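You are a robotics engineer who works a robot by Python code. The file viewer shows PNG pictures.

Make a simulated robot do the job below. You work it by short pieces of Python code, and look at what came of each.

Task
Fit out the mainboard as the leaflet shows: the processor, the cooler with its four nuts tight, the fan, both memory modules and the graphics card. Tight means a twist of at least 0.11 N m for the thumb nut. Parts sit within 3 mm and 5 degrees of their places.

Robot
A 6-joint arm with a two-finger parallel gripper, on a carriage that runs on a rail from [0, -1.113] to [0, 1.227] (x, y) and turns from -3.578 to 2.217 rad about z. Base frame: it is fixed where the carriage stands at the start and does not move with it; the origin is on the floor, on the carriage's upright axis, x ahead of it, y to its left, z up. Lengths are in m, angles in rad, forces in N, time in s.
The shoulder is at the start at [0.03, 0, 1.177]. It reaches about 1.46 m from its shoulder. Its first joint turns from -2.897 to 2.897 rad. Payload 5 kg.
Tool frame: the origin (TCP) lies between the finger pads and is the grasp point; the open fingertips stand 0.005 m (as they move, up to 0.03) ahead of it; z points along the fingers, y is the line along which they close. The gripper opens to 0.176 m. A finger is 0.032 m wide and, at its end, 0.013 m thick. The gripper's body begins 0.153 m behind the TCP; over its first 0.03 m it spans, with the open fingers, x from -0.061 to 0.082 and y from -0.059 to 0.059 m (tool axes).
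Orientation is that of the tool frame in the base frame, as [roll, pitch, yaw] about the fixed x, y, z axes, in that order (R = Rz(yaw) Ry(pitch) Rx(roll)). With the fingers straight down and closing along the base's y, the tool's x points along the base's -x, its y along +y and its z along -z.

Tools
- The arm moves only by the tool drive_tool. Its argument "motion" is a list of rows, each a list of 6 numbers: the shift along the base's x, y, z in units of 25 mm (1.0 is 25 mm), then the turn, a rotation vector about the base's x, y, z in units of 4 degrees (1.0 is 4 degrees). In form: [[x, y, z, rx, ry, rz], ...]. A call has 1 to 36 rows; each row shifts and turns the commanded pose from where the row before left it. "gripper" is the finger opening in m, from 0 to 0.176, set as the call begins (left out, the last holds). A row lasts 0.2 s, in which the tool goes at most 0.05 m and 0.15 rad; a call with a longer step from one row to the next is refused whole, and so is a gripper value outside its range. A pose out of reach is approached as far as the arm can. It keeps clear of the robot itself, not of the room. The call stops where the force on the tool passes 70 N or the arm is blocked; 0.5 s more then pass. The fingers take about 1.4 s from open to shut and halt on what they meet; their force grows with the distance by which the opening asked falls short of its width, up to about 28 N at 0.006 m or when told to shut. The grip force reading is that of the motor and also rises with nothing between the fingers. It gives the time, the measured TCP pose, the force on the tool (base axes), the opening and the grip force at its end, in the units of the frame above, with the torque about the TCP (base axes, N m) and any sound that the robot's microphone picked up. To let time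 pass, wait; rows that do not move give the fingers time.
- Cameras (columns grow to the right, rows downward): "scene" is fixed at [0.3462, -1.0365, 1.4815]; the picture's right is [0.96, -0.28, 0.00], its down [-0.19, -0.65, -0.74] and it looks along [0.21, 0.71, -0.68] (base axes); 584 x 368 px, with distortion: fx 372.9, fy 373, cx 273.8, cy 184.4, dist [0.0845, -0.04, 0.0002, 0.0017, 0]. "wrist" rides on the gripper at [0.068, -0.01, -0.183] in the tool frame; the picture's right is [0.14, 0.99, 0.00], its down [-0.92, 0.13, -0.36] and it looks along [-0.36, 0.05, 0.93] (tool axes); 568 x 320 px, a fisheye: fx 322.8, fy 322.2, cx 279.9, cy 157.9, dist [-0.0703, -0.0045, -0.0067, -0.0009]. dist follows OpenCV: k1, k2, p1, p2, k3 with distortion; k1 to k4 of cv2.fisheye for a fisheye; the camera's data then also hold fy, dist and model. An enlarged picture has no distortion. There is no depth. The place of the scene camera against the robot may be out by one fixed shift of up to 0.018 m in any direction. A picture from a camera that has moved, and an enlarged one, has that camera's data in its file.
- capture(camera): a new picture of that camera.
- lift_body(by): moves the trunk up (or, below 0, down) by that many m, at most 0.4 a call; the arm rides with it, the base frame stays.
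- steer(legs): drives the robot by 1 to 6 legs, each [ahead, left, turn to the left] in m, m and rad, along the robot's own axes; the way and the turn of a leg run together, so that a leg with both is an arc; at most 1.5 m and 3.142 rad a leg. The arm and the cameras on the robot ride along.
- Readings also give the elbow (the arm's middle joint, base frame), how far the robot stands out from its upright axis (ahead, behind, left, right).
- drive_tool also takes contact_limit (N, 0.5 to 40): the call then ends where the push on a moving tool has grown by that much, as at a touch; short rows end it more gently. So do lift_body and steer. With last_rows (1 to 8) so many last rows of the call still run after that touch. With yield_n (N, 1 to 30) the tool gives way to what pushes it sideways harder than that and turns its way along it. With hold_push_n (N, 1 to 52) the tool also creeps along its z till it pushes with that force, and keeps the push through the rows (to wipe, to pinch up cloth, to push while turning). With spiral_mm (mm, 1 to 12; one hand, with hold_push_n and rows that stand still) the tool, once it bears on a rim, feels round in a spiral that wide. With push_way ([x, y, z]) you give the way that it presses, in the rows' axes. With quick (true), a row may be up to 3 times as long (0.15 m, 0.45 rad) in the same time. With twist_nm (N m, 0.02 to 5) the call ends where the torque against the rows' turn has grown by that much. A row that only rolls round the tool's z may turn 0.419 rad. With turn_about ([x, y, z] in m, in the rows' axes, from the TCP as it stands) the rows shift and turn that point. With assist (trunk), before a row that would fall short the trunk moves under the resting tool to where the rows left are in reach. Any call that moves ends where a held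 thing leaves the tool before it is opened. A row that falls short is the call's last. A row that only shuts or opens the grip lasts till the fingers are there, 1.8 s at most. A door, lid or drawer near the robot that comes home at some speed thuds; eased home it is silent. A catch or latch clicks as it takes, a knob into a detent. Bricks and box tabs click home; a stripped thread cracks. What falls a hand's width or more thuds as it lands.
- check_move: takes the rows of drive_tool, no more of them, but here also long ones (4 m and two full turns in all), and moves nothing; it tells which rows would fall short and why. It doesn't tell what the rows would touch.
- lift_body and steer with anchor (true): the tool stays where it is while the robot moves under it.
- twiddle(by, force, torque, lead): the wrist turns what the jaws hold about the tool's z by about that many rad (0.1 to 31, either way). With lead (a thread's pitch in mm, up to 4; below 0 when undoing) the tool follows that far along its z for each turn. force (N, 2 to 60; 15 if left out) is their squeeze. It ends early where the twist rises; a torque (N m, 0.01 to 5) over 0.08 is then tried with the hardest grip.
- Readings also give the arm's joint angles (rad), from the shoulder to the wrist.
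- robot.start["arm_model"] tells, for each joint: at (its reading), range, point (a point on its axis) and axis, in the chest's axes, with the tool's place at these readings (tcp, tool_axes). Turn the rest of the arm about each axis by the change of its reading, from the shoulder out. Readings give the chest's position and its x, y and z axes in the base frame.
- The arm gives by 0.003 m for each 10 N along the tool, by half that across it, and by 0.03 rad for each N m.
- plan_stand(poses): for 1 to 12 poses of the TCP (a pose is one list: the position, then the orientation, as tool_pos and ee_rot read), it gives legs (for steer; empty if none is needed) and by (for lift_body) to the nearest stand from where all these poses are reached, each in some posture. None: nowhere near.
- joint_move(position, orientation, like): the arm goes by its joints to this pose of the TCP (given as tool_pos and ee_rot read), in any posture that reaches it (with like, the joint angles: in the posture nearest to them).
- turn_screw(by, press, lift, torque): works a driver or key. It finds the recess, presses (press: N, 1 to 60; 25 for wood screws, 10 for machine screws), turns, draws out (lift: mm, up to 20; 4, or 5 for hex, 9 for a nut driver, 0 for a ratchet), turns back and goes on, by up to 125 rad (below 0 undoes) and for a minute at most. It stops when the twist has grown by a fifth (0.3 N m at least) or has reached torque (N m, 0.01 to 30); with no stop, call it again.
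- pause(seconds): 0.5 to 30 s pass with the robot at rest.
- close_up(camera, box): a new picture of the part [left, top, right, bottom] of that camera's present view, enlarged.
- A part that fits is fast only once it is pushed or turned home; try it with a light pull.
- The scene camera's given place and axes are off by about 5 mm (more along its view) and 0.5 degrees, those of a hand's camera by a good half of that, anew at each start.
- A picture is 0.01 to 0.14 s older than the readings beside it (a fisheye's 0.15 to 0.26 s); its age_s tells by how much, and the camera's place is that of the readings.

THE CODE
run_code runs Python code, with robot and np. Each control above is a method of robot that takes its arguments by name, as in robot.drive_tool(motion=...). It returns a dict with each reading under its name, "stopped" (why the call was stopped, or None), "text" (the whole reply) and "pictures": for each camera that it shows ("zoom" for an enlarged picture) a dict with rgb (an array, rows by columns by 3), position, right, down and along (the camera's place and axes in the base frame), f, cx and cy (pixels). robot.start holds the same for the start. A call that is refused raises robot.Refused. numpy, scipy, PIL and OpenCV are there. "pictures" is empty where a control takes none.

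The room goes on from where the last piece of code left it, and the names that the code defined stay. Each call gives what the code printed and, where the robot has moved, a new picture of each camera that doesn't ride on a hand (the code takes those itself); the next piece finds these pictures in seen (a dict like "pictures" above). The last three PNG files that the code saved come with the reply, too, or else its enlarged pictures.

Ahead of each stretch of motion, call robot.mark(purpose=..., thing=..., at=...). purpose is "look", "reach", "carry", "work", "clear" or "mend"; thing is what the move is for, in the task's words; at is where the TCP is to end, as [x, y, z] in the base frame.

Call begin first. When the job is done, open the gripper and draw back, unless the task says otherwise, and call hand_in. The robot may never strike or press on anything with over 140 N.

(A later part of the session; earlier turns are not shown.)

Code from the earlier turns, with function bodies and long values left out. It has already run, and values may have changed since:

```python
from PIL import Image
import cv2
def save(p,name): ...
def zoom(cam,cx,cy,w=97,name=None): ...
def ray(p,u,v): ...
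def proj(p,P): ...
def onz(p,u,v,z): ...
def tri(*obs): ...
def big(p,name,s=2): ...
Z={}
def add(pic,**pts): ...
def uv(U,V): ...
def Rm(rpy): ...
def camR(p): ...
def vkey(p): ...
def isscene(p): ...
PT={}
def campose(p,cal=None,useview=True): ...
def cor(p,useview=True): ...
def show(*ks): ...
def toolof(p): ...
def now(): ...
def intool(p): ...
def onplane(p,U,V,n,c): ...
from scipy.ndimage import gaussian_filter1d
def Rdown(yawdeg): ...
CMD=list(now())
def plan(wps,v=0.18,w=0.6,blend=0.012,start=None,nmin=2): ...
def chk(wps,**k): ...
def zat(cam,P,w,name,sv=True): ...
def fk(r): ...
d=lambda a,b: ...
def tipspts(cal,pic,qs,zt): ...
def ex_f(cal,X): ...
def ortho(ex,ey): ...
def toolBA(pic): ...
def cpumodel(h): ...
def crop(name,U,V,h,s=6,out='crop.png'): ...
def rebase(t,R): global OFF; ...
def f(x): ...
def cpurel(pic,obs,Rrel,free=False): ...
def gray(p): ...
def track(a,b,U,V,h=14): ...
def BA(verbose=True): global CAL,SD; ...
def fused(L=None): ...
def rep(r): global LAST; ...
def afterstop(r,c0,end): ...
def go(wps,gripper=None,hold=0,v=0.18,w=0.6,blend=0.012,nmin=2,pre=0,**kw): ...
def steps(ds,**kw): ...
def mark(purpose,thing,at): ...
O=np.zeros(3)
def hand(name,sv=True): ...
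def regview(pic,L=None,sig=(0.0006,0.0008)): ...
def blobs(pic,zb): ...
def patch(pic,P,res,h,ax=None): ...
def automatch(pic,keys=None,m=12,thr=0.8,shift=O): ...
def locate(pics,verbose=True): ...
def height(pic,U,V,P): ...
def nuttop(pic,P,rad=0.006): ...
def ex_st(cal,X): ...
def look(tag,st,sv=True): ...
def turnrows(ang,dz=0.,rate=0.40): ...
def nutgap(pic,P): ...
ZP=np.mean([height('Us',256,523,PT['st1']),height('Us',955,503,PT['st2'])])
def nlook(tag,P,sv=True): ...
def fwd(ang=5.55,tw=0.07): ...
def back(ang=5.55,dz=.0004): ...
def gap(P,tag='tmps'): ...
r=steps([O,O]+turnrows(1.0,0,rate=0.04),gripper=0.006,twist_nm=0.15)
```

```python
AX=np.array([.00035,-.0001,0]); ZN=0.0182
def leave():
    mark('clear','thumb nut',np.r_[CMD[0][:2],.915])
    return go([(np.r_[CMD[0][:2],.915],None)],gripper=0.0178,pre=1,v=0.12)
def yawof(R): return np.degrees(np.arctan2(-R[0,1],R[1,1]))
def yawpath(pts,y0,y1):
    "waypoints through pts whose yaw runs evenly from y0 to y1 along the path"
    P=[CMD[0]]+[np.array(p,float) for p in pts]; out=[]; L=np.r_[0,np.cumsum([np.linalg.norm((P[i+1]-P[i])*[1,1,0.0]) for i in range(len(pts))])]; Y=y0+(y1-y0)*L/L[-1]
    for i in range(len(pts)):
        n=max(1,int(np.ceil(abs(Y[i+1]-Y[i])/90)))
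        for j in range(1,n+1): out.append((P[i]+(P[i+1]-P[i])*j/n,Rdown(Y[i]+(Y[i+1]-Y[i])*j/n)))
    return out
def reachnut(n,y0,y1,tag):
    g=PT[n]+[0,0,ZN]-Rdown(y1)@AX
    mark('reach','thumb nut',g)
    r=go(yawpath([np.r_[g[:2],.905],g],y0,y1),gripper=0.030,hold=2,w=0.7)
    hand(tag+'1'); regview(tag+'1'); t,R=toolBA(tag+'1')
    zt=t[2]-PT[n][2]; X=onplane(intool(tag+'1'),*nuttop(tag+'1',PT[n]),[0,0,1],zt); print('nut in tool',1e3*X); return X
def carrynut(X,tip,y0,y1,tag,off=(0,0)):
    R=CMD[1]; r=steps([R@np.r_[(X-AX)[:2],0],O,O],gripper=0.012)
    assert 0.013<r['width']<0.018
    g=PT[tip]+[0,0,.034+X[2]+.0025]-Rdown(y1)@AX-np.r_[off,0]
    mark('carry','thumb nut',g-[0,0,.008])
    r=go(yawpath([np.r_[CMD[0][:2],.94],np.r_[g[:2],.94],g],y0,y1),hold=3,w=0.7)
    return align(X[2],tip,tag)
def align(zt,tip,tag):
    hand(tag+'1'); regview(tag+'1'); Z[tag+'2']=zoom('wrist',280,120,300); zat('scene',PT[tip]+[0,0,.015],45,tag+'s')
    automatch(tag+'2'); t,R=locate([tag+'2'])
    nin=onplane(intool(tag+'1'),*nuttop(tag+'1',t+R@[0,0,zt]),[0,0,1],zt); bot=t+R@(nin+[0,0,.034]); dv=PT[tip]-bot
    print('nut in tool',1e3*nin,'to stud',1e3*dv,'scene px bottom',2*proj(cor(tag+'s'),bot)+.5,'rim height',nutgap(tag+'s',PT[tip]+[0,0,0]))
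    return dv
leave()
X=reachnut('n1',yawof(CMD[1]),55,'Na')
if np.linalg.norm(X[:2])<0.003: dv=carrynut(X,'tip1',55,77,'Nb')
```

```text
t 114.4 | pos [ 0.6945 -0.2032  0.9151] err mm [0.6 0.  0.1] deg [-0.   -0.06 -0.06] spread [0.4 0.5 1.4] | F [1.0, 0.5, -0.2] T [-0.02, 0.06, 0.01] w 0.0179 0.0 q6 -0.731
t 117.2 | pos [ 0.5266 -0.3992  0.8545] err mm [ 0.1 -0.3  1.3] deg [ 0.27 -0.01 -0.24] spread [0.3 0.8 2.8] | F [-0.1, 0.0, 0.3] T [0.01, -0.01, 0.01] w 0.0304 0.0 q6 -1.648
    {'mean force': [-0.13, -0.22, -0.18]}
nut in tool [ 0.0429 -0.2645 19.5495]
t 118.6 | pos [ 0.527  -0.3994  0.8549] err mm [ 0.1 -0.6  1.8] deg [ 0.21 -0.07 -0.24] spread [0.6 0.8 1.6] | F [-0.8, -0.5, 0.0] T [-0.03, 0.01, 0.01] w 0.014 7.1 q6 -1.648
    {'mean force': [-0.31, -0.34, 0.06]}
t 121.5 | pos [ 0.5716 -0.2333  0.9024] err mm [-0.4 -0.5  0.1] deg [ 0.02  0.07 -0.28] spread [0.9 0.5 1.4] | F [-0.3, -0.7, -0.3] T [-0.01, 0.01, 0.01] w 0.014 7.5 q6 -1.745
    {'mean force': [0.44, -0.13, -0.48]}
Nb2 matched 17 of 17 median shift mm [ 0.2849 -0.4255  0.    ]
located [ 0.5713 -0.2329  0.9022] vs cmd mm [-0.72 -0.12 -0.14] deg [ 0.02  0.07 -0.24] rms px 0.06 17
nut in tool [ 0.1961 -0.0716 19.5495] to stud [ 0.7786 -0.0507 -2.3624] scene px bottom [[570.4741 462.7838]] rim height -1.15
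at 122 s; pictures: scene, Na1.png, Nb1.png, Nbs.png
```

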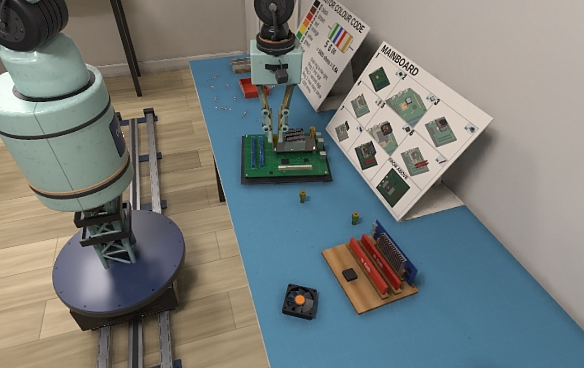

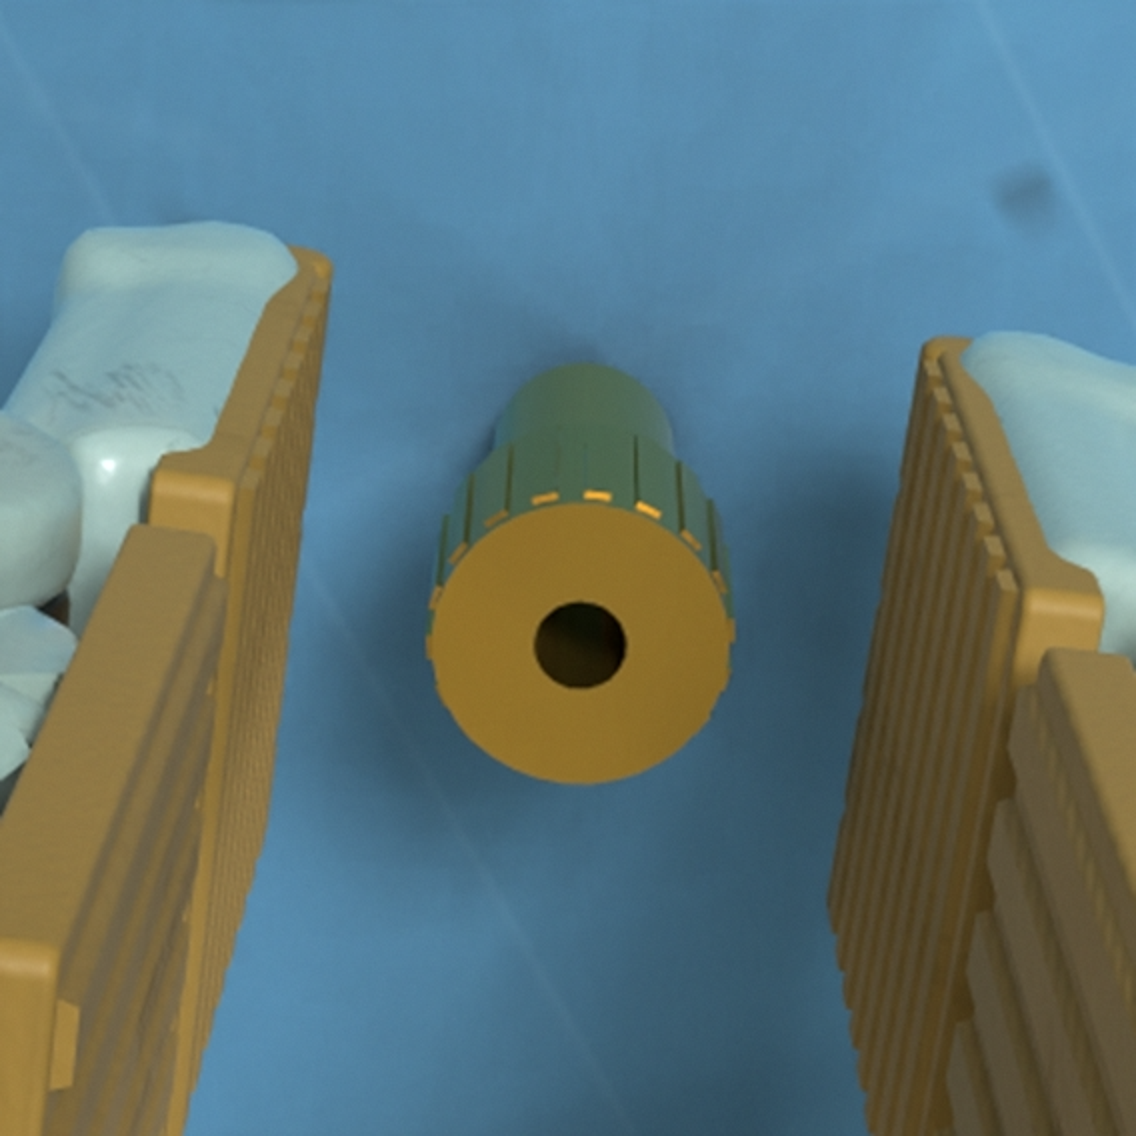

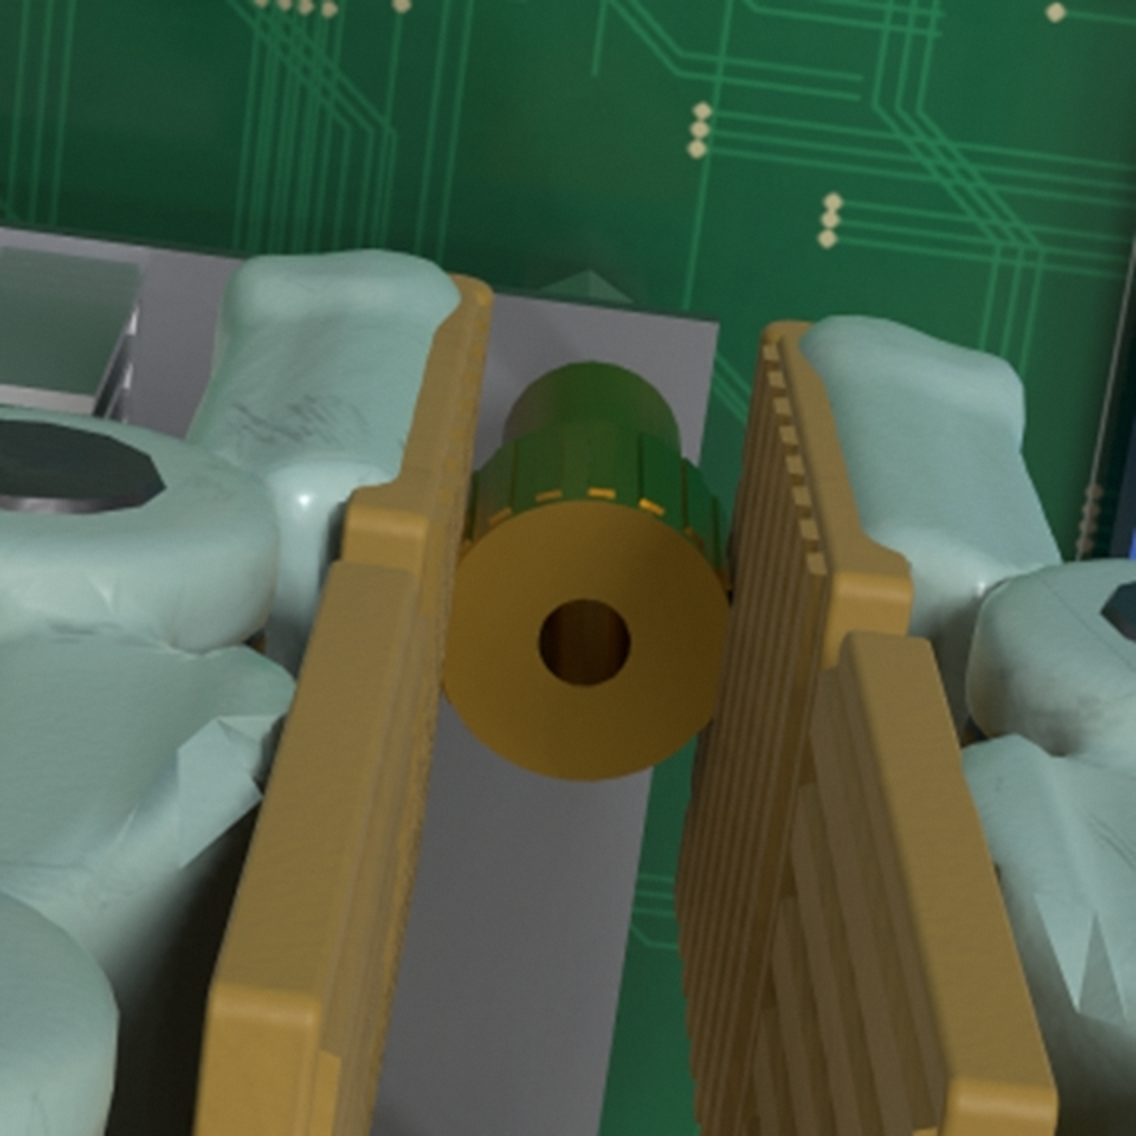

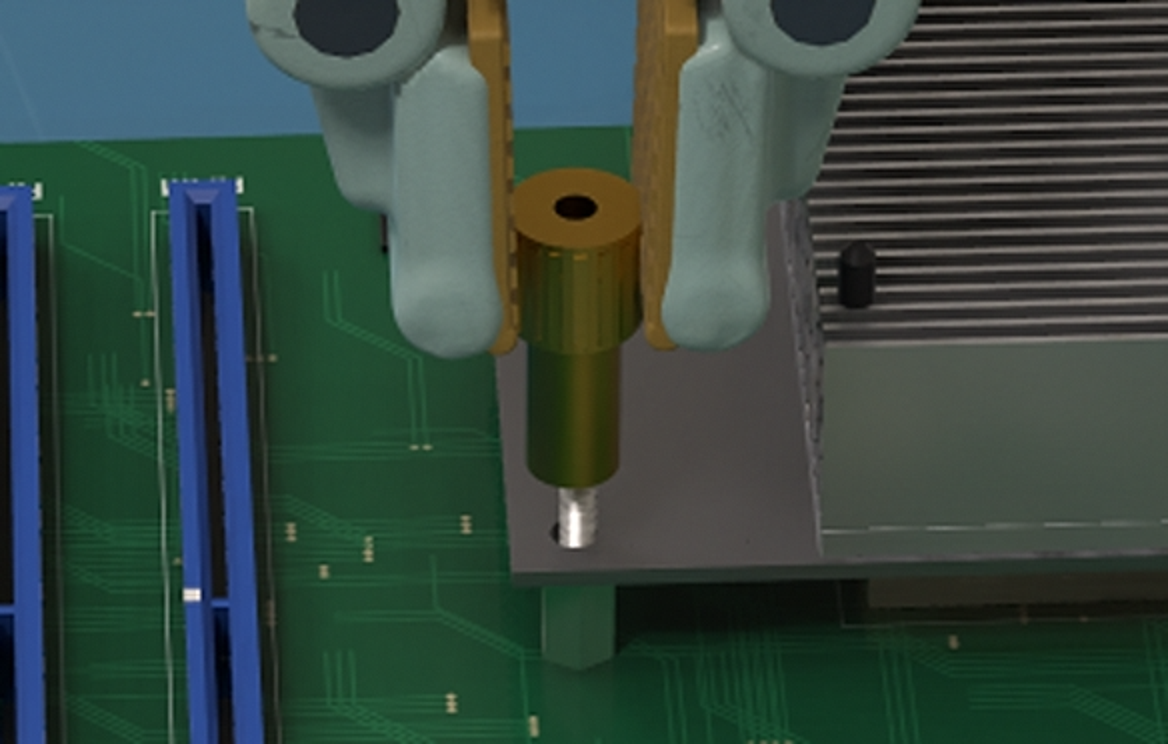

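```python
def setnut(dv,tip,tag):
    h=-dv[2]
    r=steps([[dv[0]*.7,dv[1]*.7,-h*.25],[dv[0]*.3,dv[1]*.3,-h*.35],[0,0,-h*.4]]+[[0,0,-.001]]*4+[[0,0,-.0005]]*8,contact_limit=3.0)
    return nlook(tag,PT[tip])
X,g1=setnut(np.array([.0006,-.0001,dv[2]]),'tip1','Nc')
def room(): return 2.82-LAST['joint angles'][-1]
if 1.9<g1<2.9:
    mark('work','thumb nut',CMD[0]); r=steps([[0,0,-.0004]]+turnrows(room(),-.0002),twist_nm=0.07); nlook('Nd',PT['tip1'])
```

```text
t 124.6 | pos [ 0.5716 -0.2334  0.8944] err mm [-1.  -0.5  2.4] deg [-0.01  0.03 -0.24] spread [1.3 1.6 0.4] | F [0.2, 0.0, 0.0] T [0.04, 0.0, 0.01] w 0.014 7.3 q6 -1.749
    {'stopped': "stopped in row 13: the force on the tool changed by as much as was asked; the commanded pose now lies on the row's line, as far along as the tool got"}
gap 2.3 nut in tool [-0.1  -0.05 19.86] base [  0.06   0.08 -19.86]
t 128.4 | pos [ 0.5724 -0.2331  0.8938] err mm [-0.2 -0.2 -0.1] deg [ 0.17 -0.11 -0.11] spread [0.4 2.4 0.8] | F [1.0, 1.8, 1.4] T [0.11, -0.02, 0.0] w 0.014 7.5 q6 2.806
gap 1.8 nut in tool [ 0.24 -0.05 19.76] base [  0.28   0.09 -19.76]
at 128 s; pictures: scene, Ncs.png, Nd1.png, Nds.png
```

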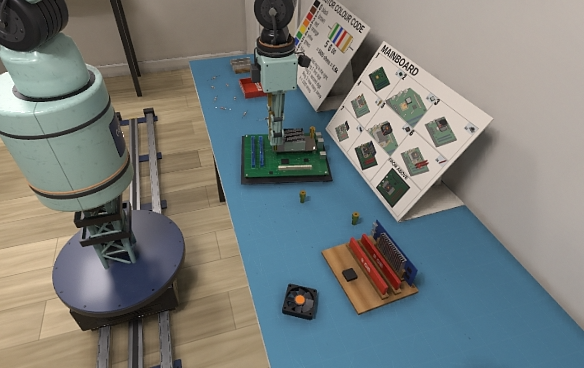

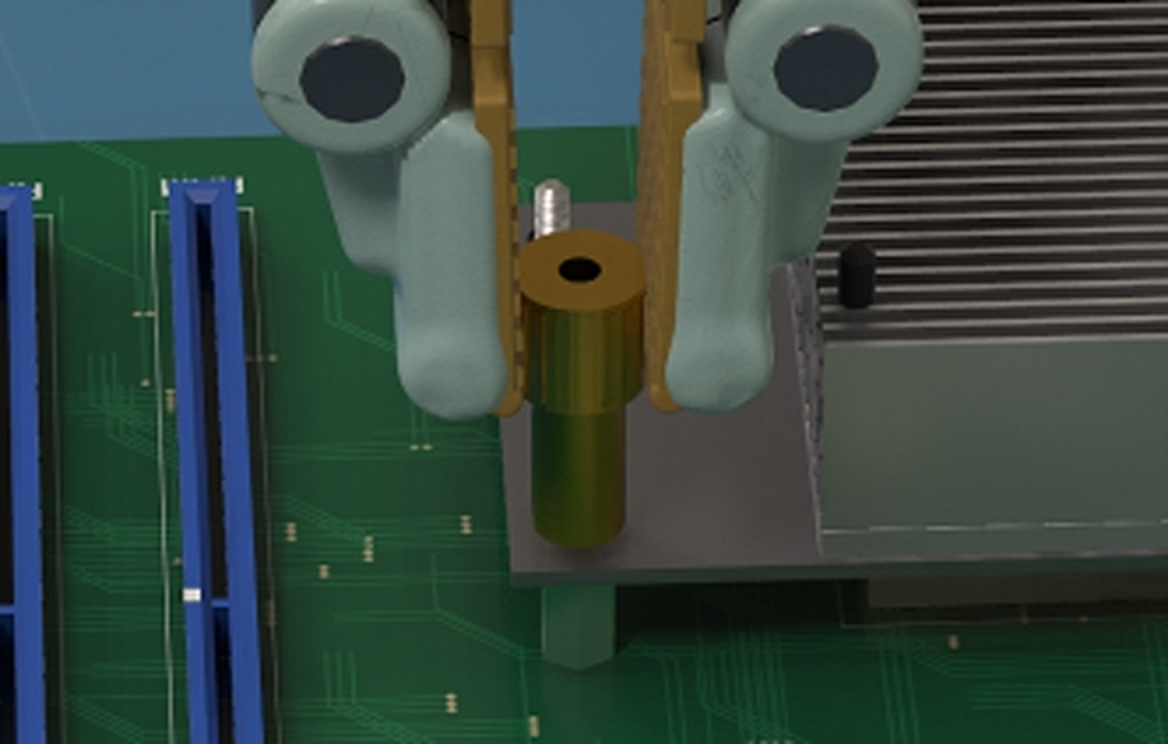

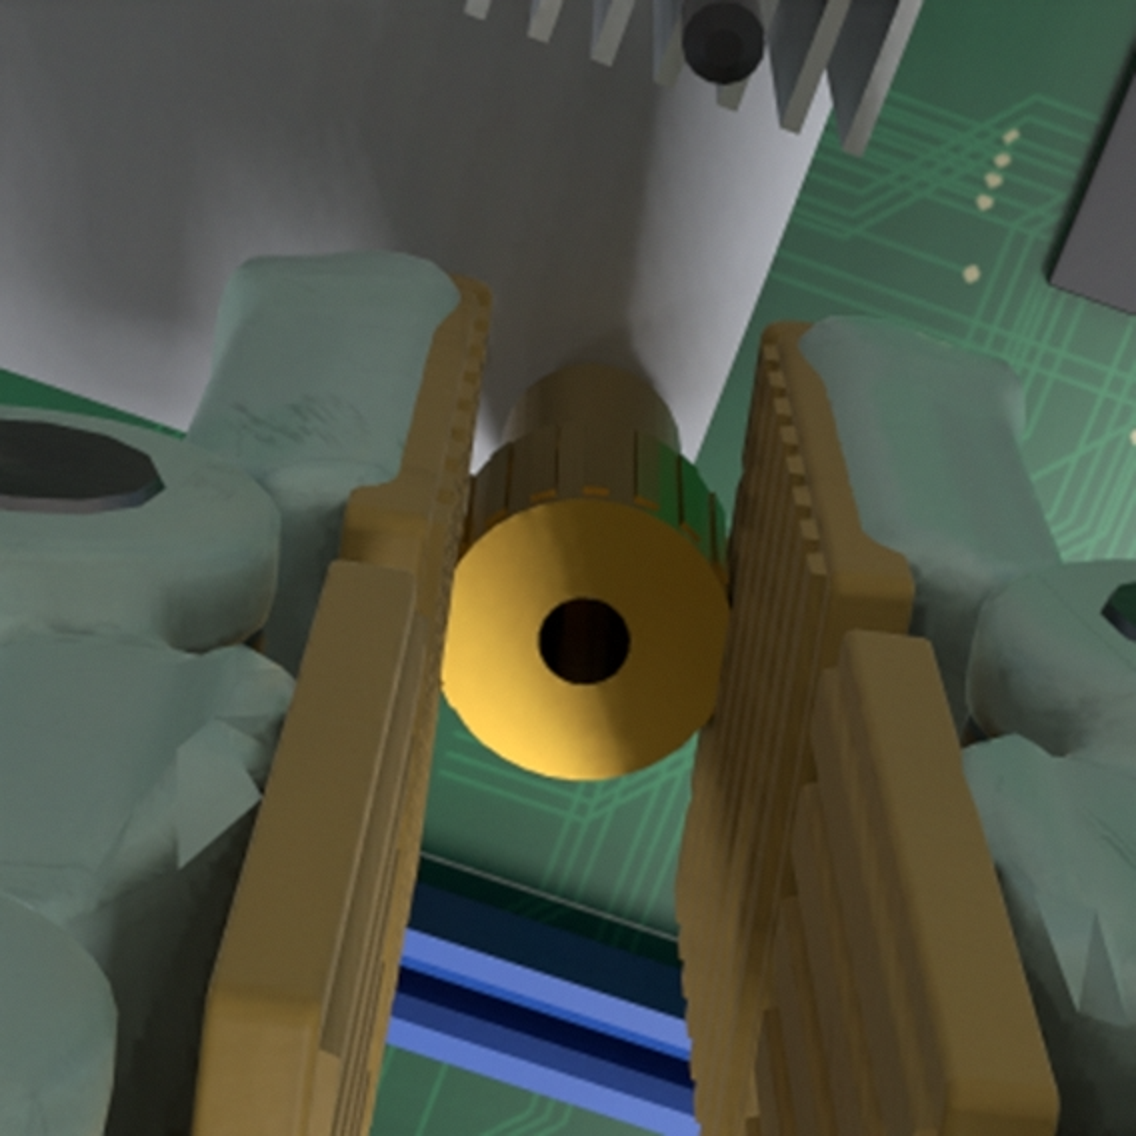

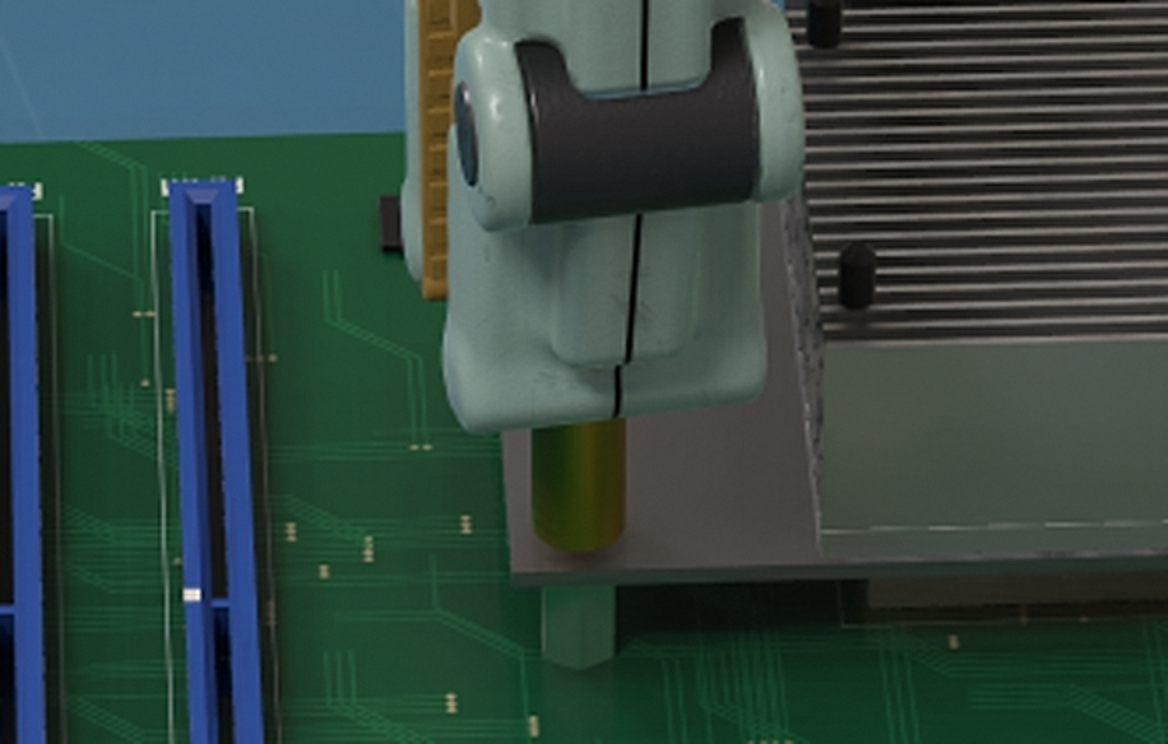

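```python
def rundown(tip,tag,done,ztop=0.8936):
    P=PT[tip]; g0=gap(P)
    while 26.6-done>5.62:
        r=back(5.62,ztop-CMD[0][2])
        if r['stopped']: return None
        q0=r['joint angles'][-1]; r=fwd(5.62); done+=r['joint angles'][-1]-q0; g=gap(P)
        if r['stopped'] or g>g0-0.35: print('early',done); return None
        g0=g
    a=min(5.62,26.9-done); r=back(a,ztop-.0004-CMD[0][2])
    if r['stopped']: return None
    q0=r['joint angles'][-1]; fast=max(0,24.6-done); ax=CMD[1][:,2]
    n=int(np.ceil(fast/0.33)); m=int((a-0.55-fast)/0.13)
    rows=[np.r_[0,0,-.00007*s,ax*s] for s in [fast/n]*n+[0.13]*m]
    r=steps([O]+rows,gripper=0.0115,twist_nm=0.06); done+=r['joint angles'][-1]-q0; print('turned',done)
    nlook(tag,P); return r if r['stopped'] else None
def tighten(tip,tag):
    q0=LAST['joint angles'][-1]
    r=steps([O,O]+turnrows(min(1.0,2.9-q0),0,rate=0.05),gripper=0.006,twist_nm=0.15); print('tightened by',r['joint angles'][-1]-q0)
    nlook(tag,PT[tip]); return r
r=rundown('tip1','Ne',4.55)
```

```text
gap 1.75
t 133.0 | pos [ 0.5716 -0.2331  0.894 ] err mm [-1.  -0.2  0.4] deg [-0.    0.22 -0.22] spread [1.5 1.9 0.6] | F [0.1, 0.1, 0.8] T [0.03, 0.01, -0.02] w 0.0174 0.1 q6 -2.793
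t 137.8 | pos [ 0.5723 -0.2328  0.8928] err mm [-0.3  0.1 -0.4] deg [-0.22  0.42 -0.3 ] spread [1.7 2.4 0.9] | F [-0.3, 0.3, 0.7] T [-0.12, 0.01, -0.02] w 0.0138 9.1 q6 2.852
   gap 1.2
t 142.6 | pos [ 0.5726 -0.2334  0.8943] err mm [-0.  -0.5  0.7] deg [0.1  0.18 0.09] spread [0.9 2.2 0.6] | F [-0.4, -0.4, -1.0] T [0.01, 0.03, 0.01] w 0.0177 0.1 q6 -2.803
t 147.3 | pos [ 0.5723 -0.2333  0.8936] err mm [-0.3 -0.4  0.5] deg [-0.06 -0.21 -0.27] spread [1.6 1.2 1. ] | F [0.5, -0.2, -0.5] T [-0.06, 0.11, -0.02] w 0.0139 8.8 q6 2.817
   gap -1.2
t 152.2 | pos [ 0.5718 -0.233   0.8939] err mm [-0.9 -0.1  0.3] deg [0.27 0.06 0.23] spread [1.4 1.3 0.7] | F [-0.3, -0.6, -0.4] T [0.03, -0.02, 0.02] w 0.0175 0.0 q6 -2.819
t 157.0 | pos [ 0.5725 -0.2334  0.8935] err mm [-0.2 -0.5  0.3] deg [-0.36  0.17 -0.38] spread [1.4 2.7 0.6] | F [-0.4, 0.2, -0.6] T [-0.07, 0.0, -0.01] w 0.0138 9.5 q6 2.852
   gap -1.15
early 21.486
at 157 s; pictures: scene, 299_zoom.png, 305_zoom.png, 311_zoom.png
```

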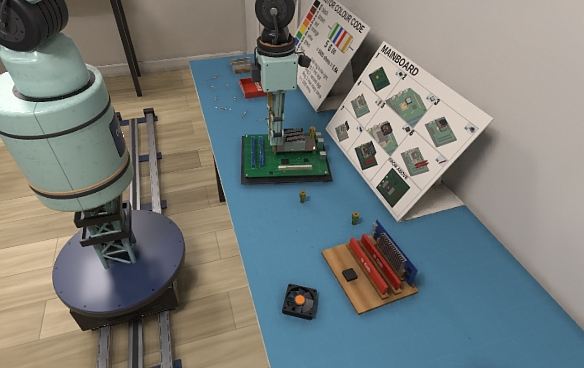

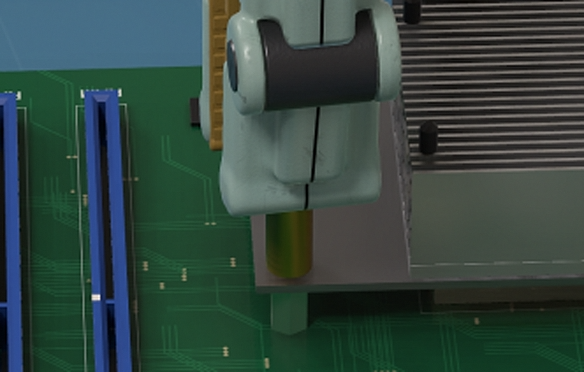

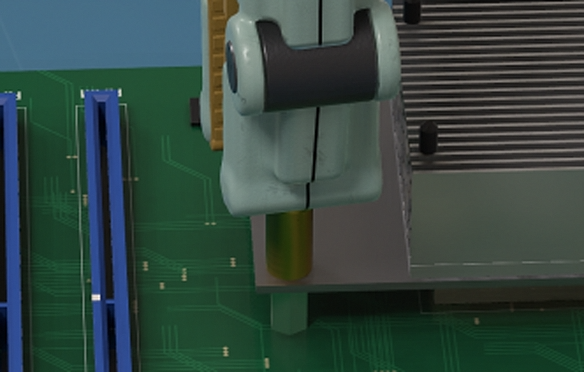

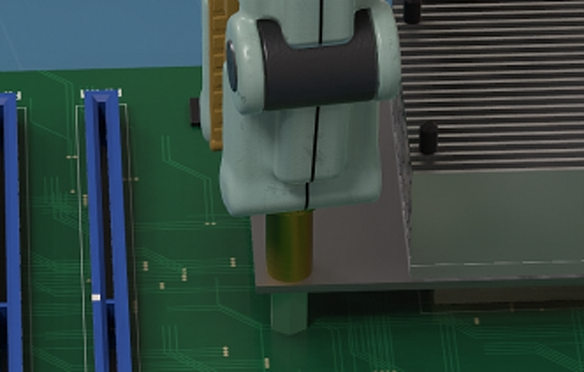

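```python
def nutgap(pic,P):
    p=cor(pic); dv=p['position']-P; dv[2]=0; dv/=np.linalg.norm(dv); sd=np.array([-dv[1],dv[0],0])
    zs=np.arange(-.003,.010,.00005); prof=0
    a=np.asarray(p['rgb']).astype(np.float32); im=(a[...,0]+a[...,1])/2-a[...,2]
    for an in np.radians([-45,-30,-15,0,15,30,45]):
        Q=np.r_[P[:2],0]+.005*(dv*np.cos(an)+sd*np.sin(an))+np.outer(zs+ZP,[0,0,1]); q=proj(p,Q).astype(np.float32)
        prof=prof+cv2.remap(im,q[None,:,0],q[None,:,1],cv2.INTER_CUBIC)[0]
    g=gaussian_filter1d(prof,8,order=1); g[zs<-.0009]=-1e9; return round(1e3*zs[np.argmax(g)],2)
r=rundown('tip1','Ne',21.45)
if r: tighten('tip1','Nf')
```

```text
gap -0.3
t 161.7 | pos [ 0.5723 -0.2332  0.8938] err mm [-0.3 -0.3  0.6] deg [0.06 0.1  0.19] spread [0.6 2.2 0.8] | F [-0.4, 0.1, 0.8] T [0.02, -0.01, 0.01] w 0.0176 0.0 q6 -2.635
t 166.4 | pos [ 0.5729 -0.2335  0.8935] err mm [ 0.2 -0.6  0.6] deg [ 0.19  0.47 54.25] spread [1.6 1.6 0.4] | F [-0.7, 0.1, -0.3] T [-0.1, -0.07, 0.0] w 0.0142 10.3 q6 1.279
    {'stopped': 'stopped in row 18: the torque grew by the amount asked; the commanded pose is now the measured one'}
turned 25.363999999999997
gap -0.75 nut in tool [ 0.97 -0.13 21.21] base [ -0.21   0.96 -21.21]
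t 172.5 | pos [ 0.5723 -0.2336  0.8938] err mm [-0.6 -0.2  0.3] deg [ 0.33  0.1  27.95] spread [2.1 2.2 1.4] | F [-0.5, -2.0, 0.9] T [-0.47, 0.21, -0.01] w 0.0142 28.2 q6 1.785
    {'stopped': 'stopped in row 14: the torque grew by the amount asked; the commanded pose is now the measured one'}
tightened by 0.506
gap -0.7 nut in tool [ 0.84 -0.13 21.53] base [  0.15   0.77 -21.53]
at 173 s; pictures: scene, Nes.png, Nf1.png, Nfs.png
```

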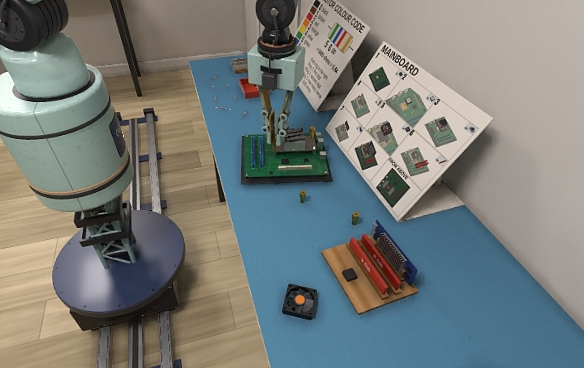

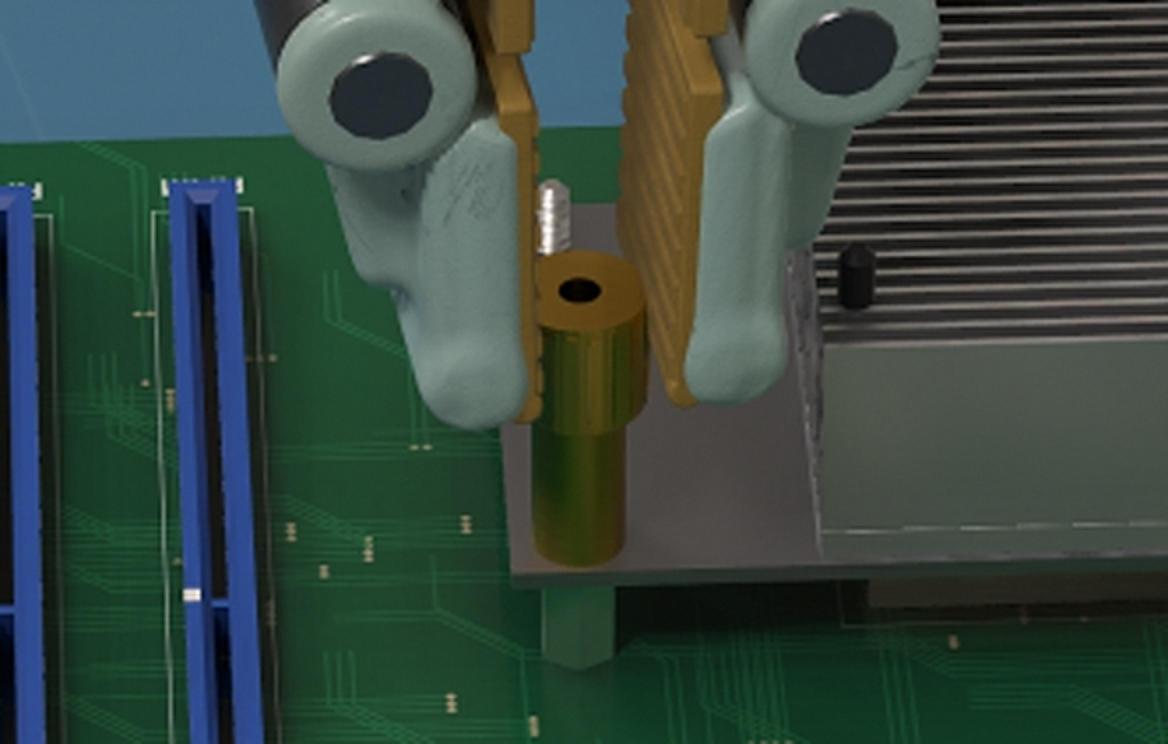

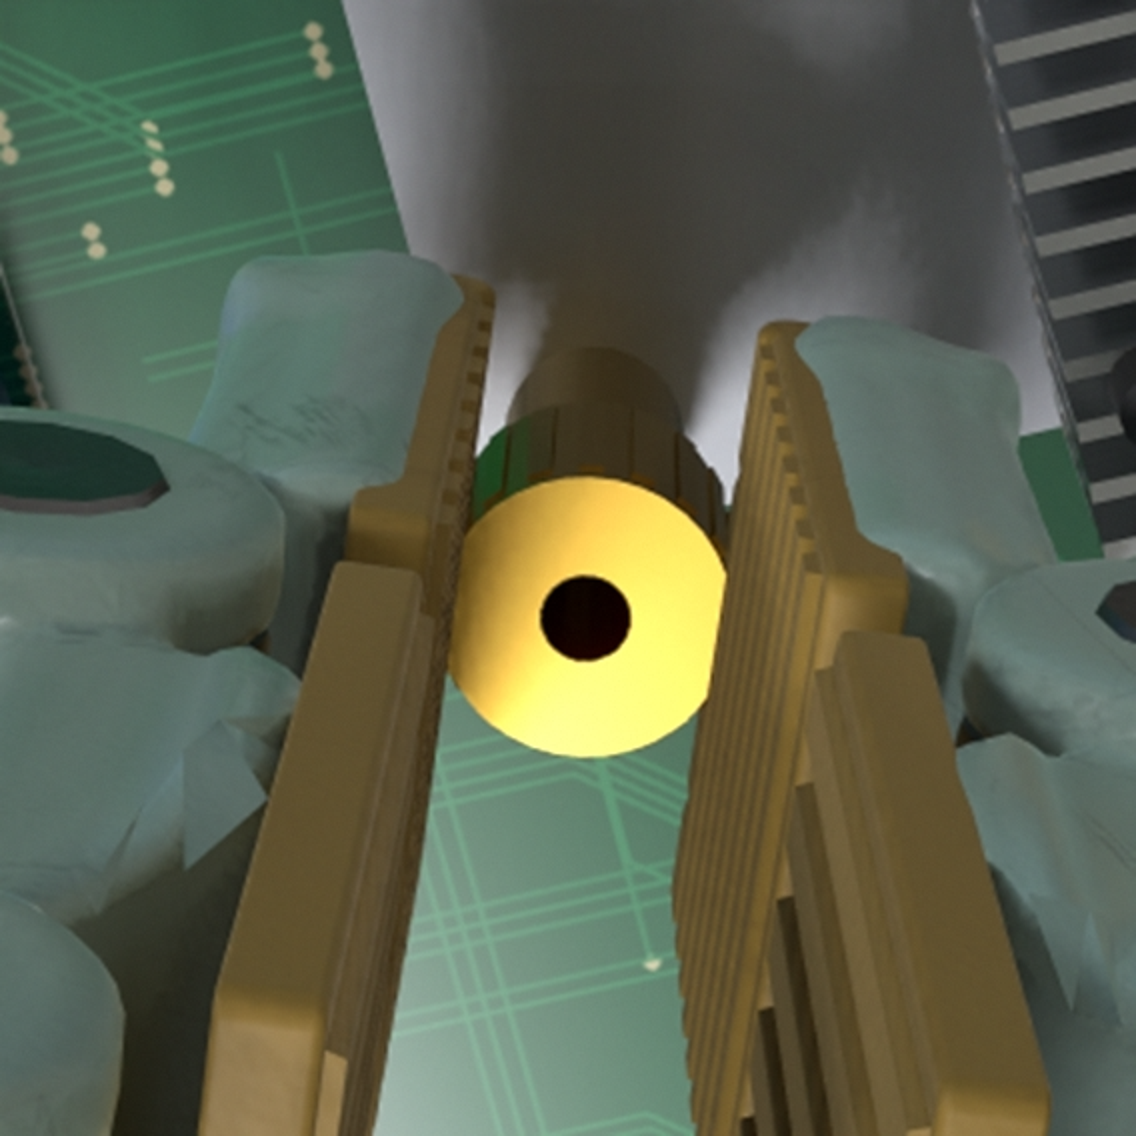

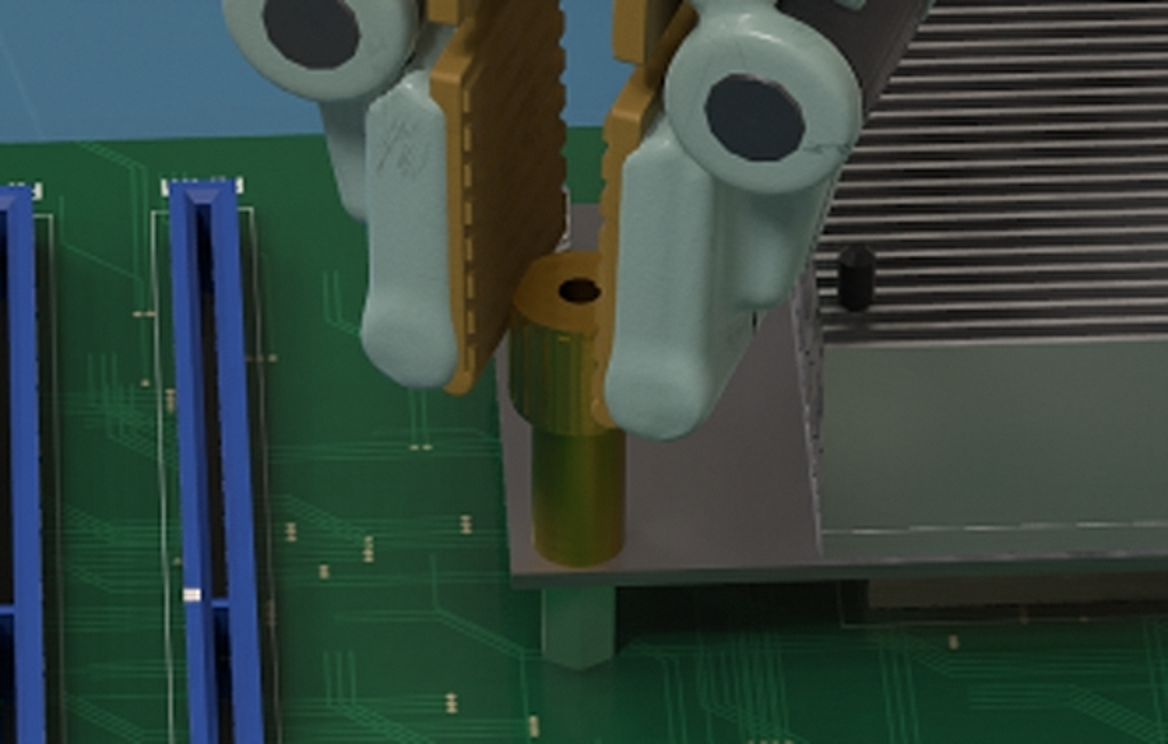

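```python
def ribs(*tags):
    ims=[]
    for tg in tags:
        a=np.asarray(Z[tg+'1']['rgb']).astype(np.float32)[195:300,210:375]; a=np.clip(a*1.8,0,255).astype(np.uint8); ims.append(cv2.resize(a,None,fx=5,fy=5,interpolation=cv2.INTER_CUBIC))
    Image.fromarray(np.vstack(ims)).save('ribs.png')
ribs('Ne','Nf')
```

```text
at 173 s; pictures: ribs.png
```

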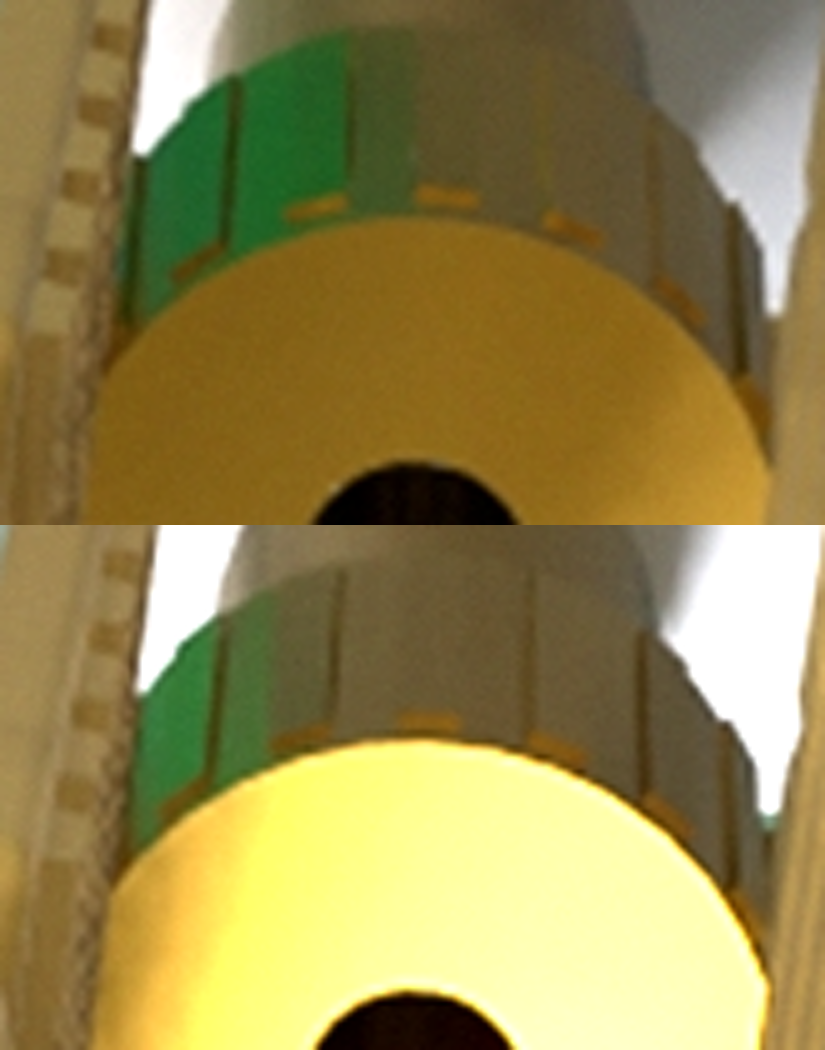

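```python
leave(); y0=yawof(CMD[1]); print(y0)
X=reachnut('n2',y0,-25,'Ng')
if np.linalg.norm(X[:2])<0.003: dv=carrynut(X,'tip4',-25,82,'Nh',off=(-.0005,0))
```

```text
t 173.8 | pos [ 0.5729 -0.234   0.9148] err mm [ 0.6 -0.3 -0.2] deg [ 0.17 -0.14  0.18] spread [2.7 2.  0.3] | F [0.4, -0.1, 0.1] T [-0.01, 0.06, -0.04] w 0.0179 0.2 q6 1.77
-124.93024549655145
t 177.9 | pos [ 0.5922 -0.4157  0.8528] err mm [ 0.1  1.6 -0.3] deg [0.28 0.28 0.41] spread [1.2 0.5 1.5] | F [-0.2, -0.5, -0.2] T [0.04, 0.0, -0.02] w 0.0301 0.1 q6 -0.208
    {'mean force': [-0.11, -0.21, -0.01]}
nut in tool [ 0.0359 -0.8417 17.8896]
t 178.9 | pos [ 0.5922 -0.416   0.8529] err mm [ 0.1  2.1 -0.2] deg [0.27 0.28 0.41] spread [1.1 0.7 1.6] | F [-0.1, -0.2, -0.3] T [-0.01, 0.01, 0.03] w 0.014 8.0 q6 -0.208
    {'mean force': [0.19, 0.3, -0.65]}
t 183.6 | pos [ 0.5851 -0.1776  0.9002] err mm [ 0.1  0.6 -0.4] deg [-0.15  0.21  0.07] spread [2.9 2.8 0.8] | F [0.0, 0.4, 0.3] T [-0.01, 0.01, 0.01] w 0.014 8.4 q6 -1.728
    {'mean force': [0.17, -0.1, -0.39]}
Nh2 matched 14 of 14 median shift mm [ 0.5265 -0.5524  0.    ]
located [ 0.5845 -0.1771  0.8997] vs cmd mm [-0.48  1.05 -0.86] deg [-0.14  0.21  0.09] rms px 0.07 14
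nut in tool [ 0.2009  0.0639 17.8896] to stud [ 0.3163 -1.0911 -1.6388] scene px bottom [[570.4395 463.7956]] rim height 8.75
at 184 s; pictures: scene, Ng1.png, Nh1.png, Nhs.png
```

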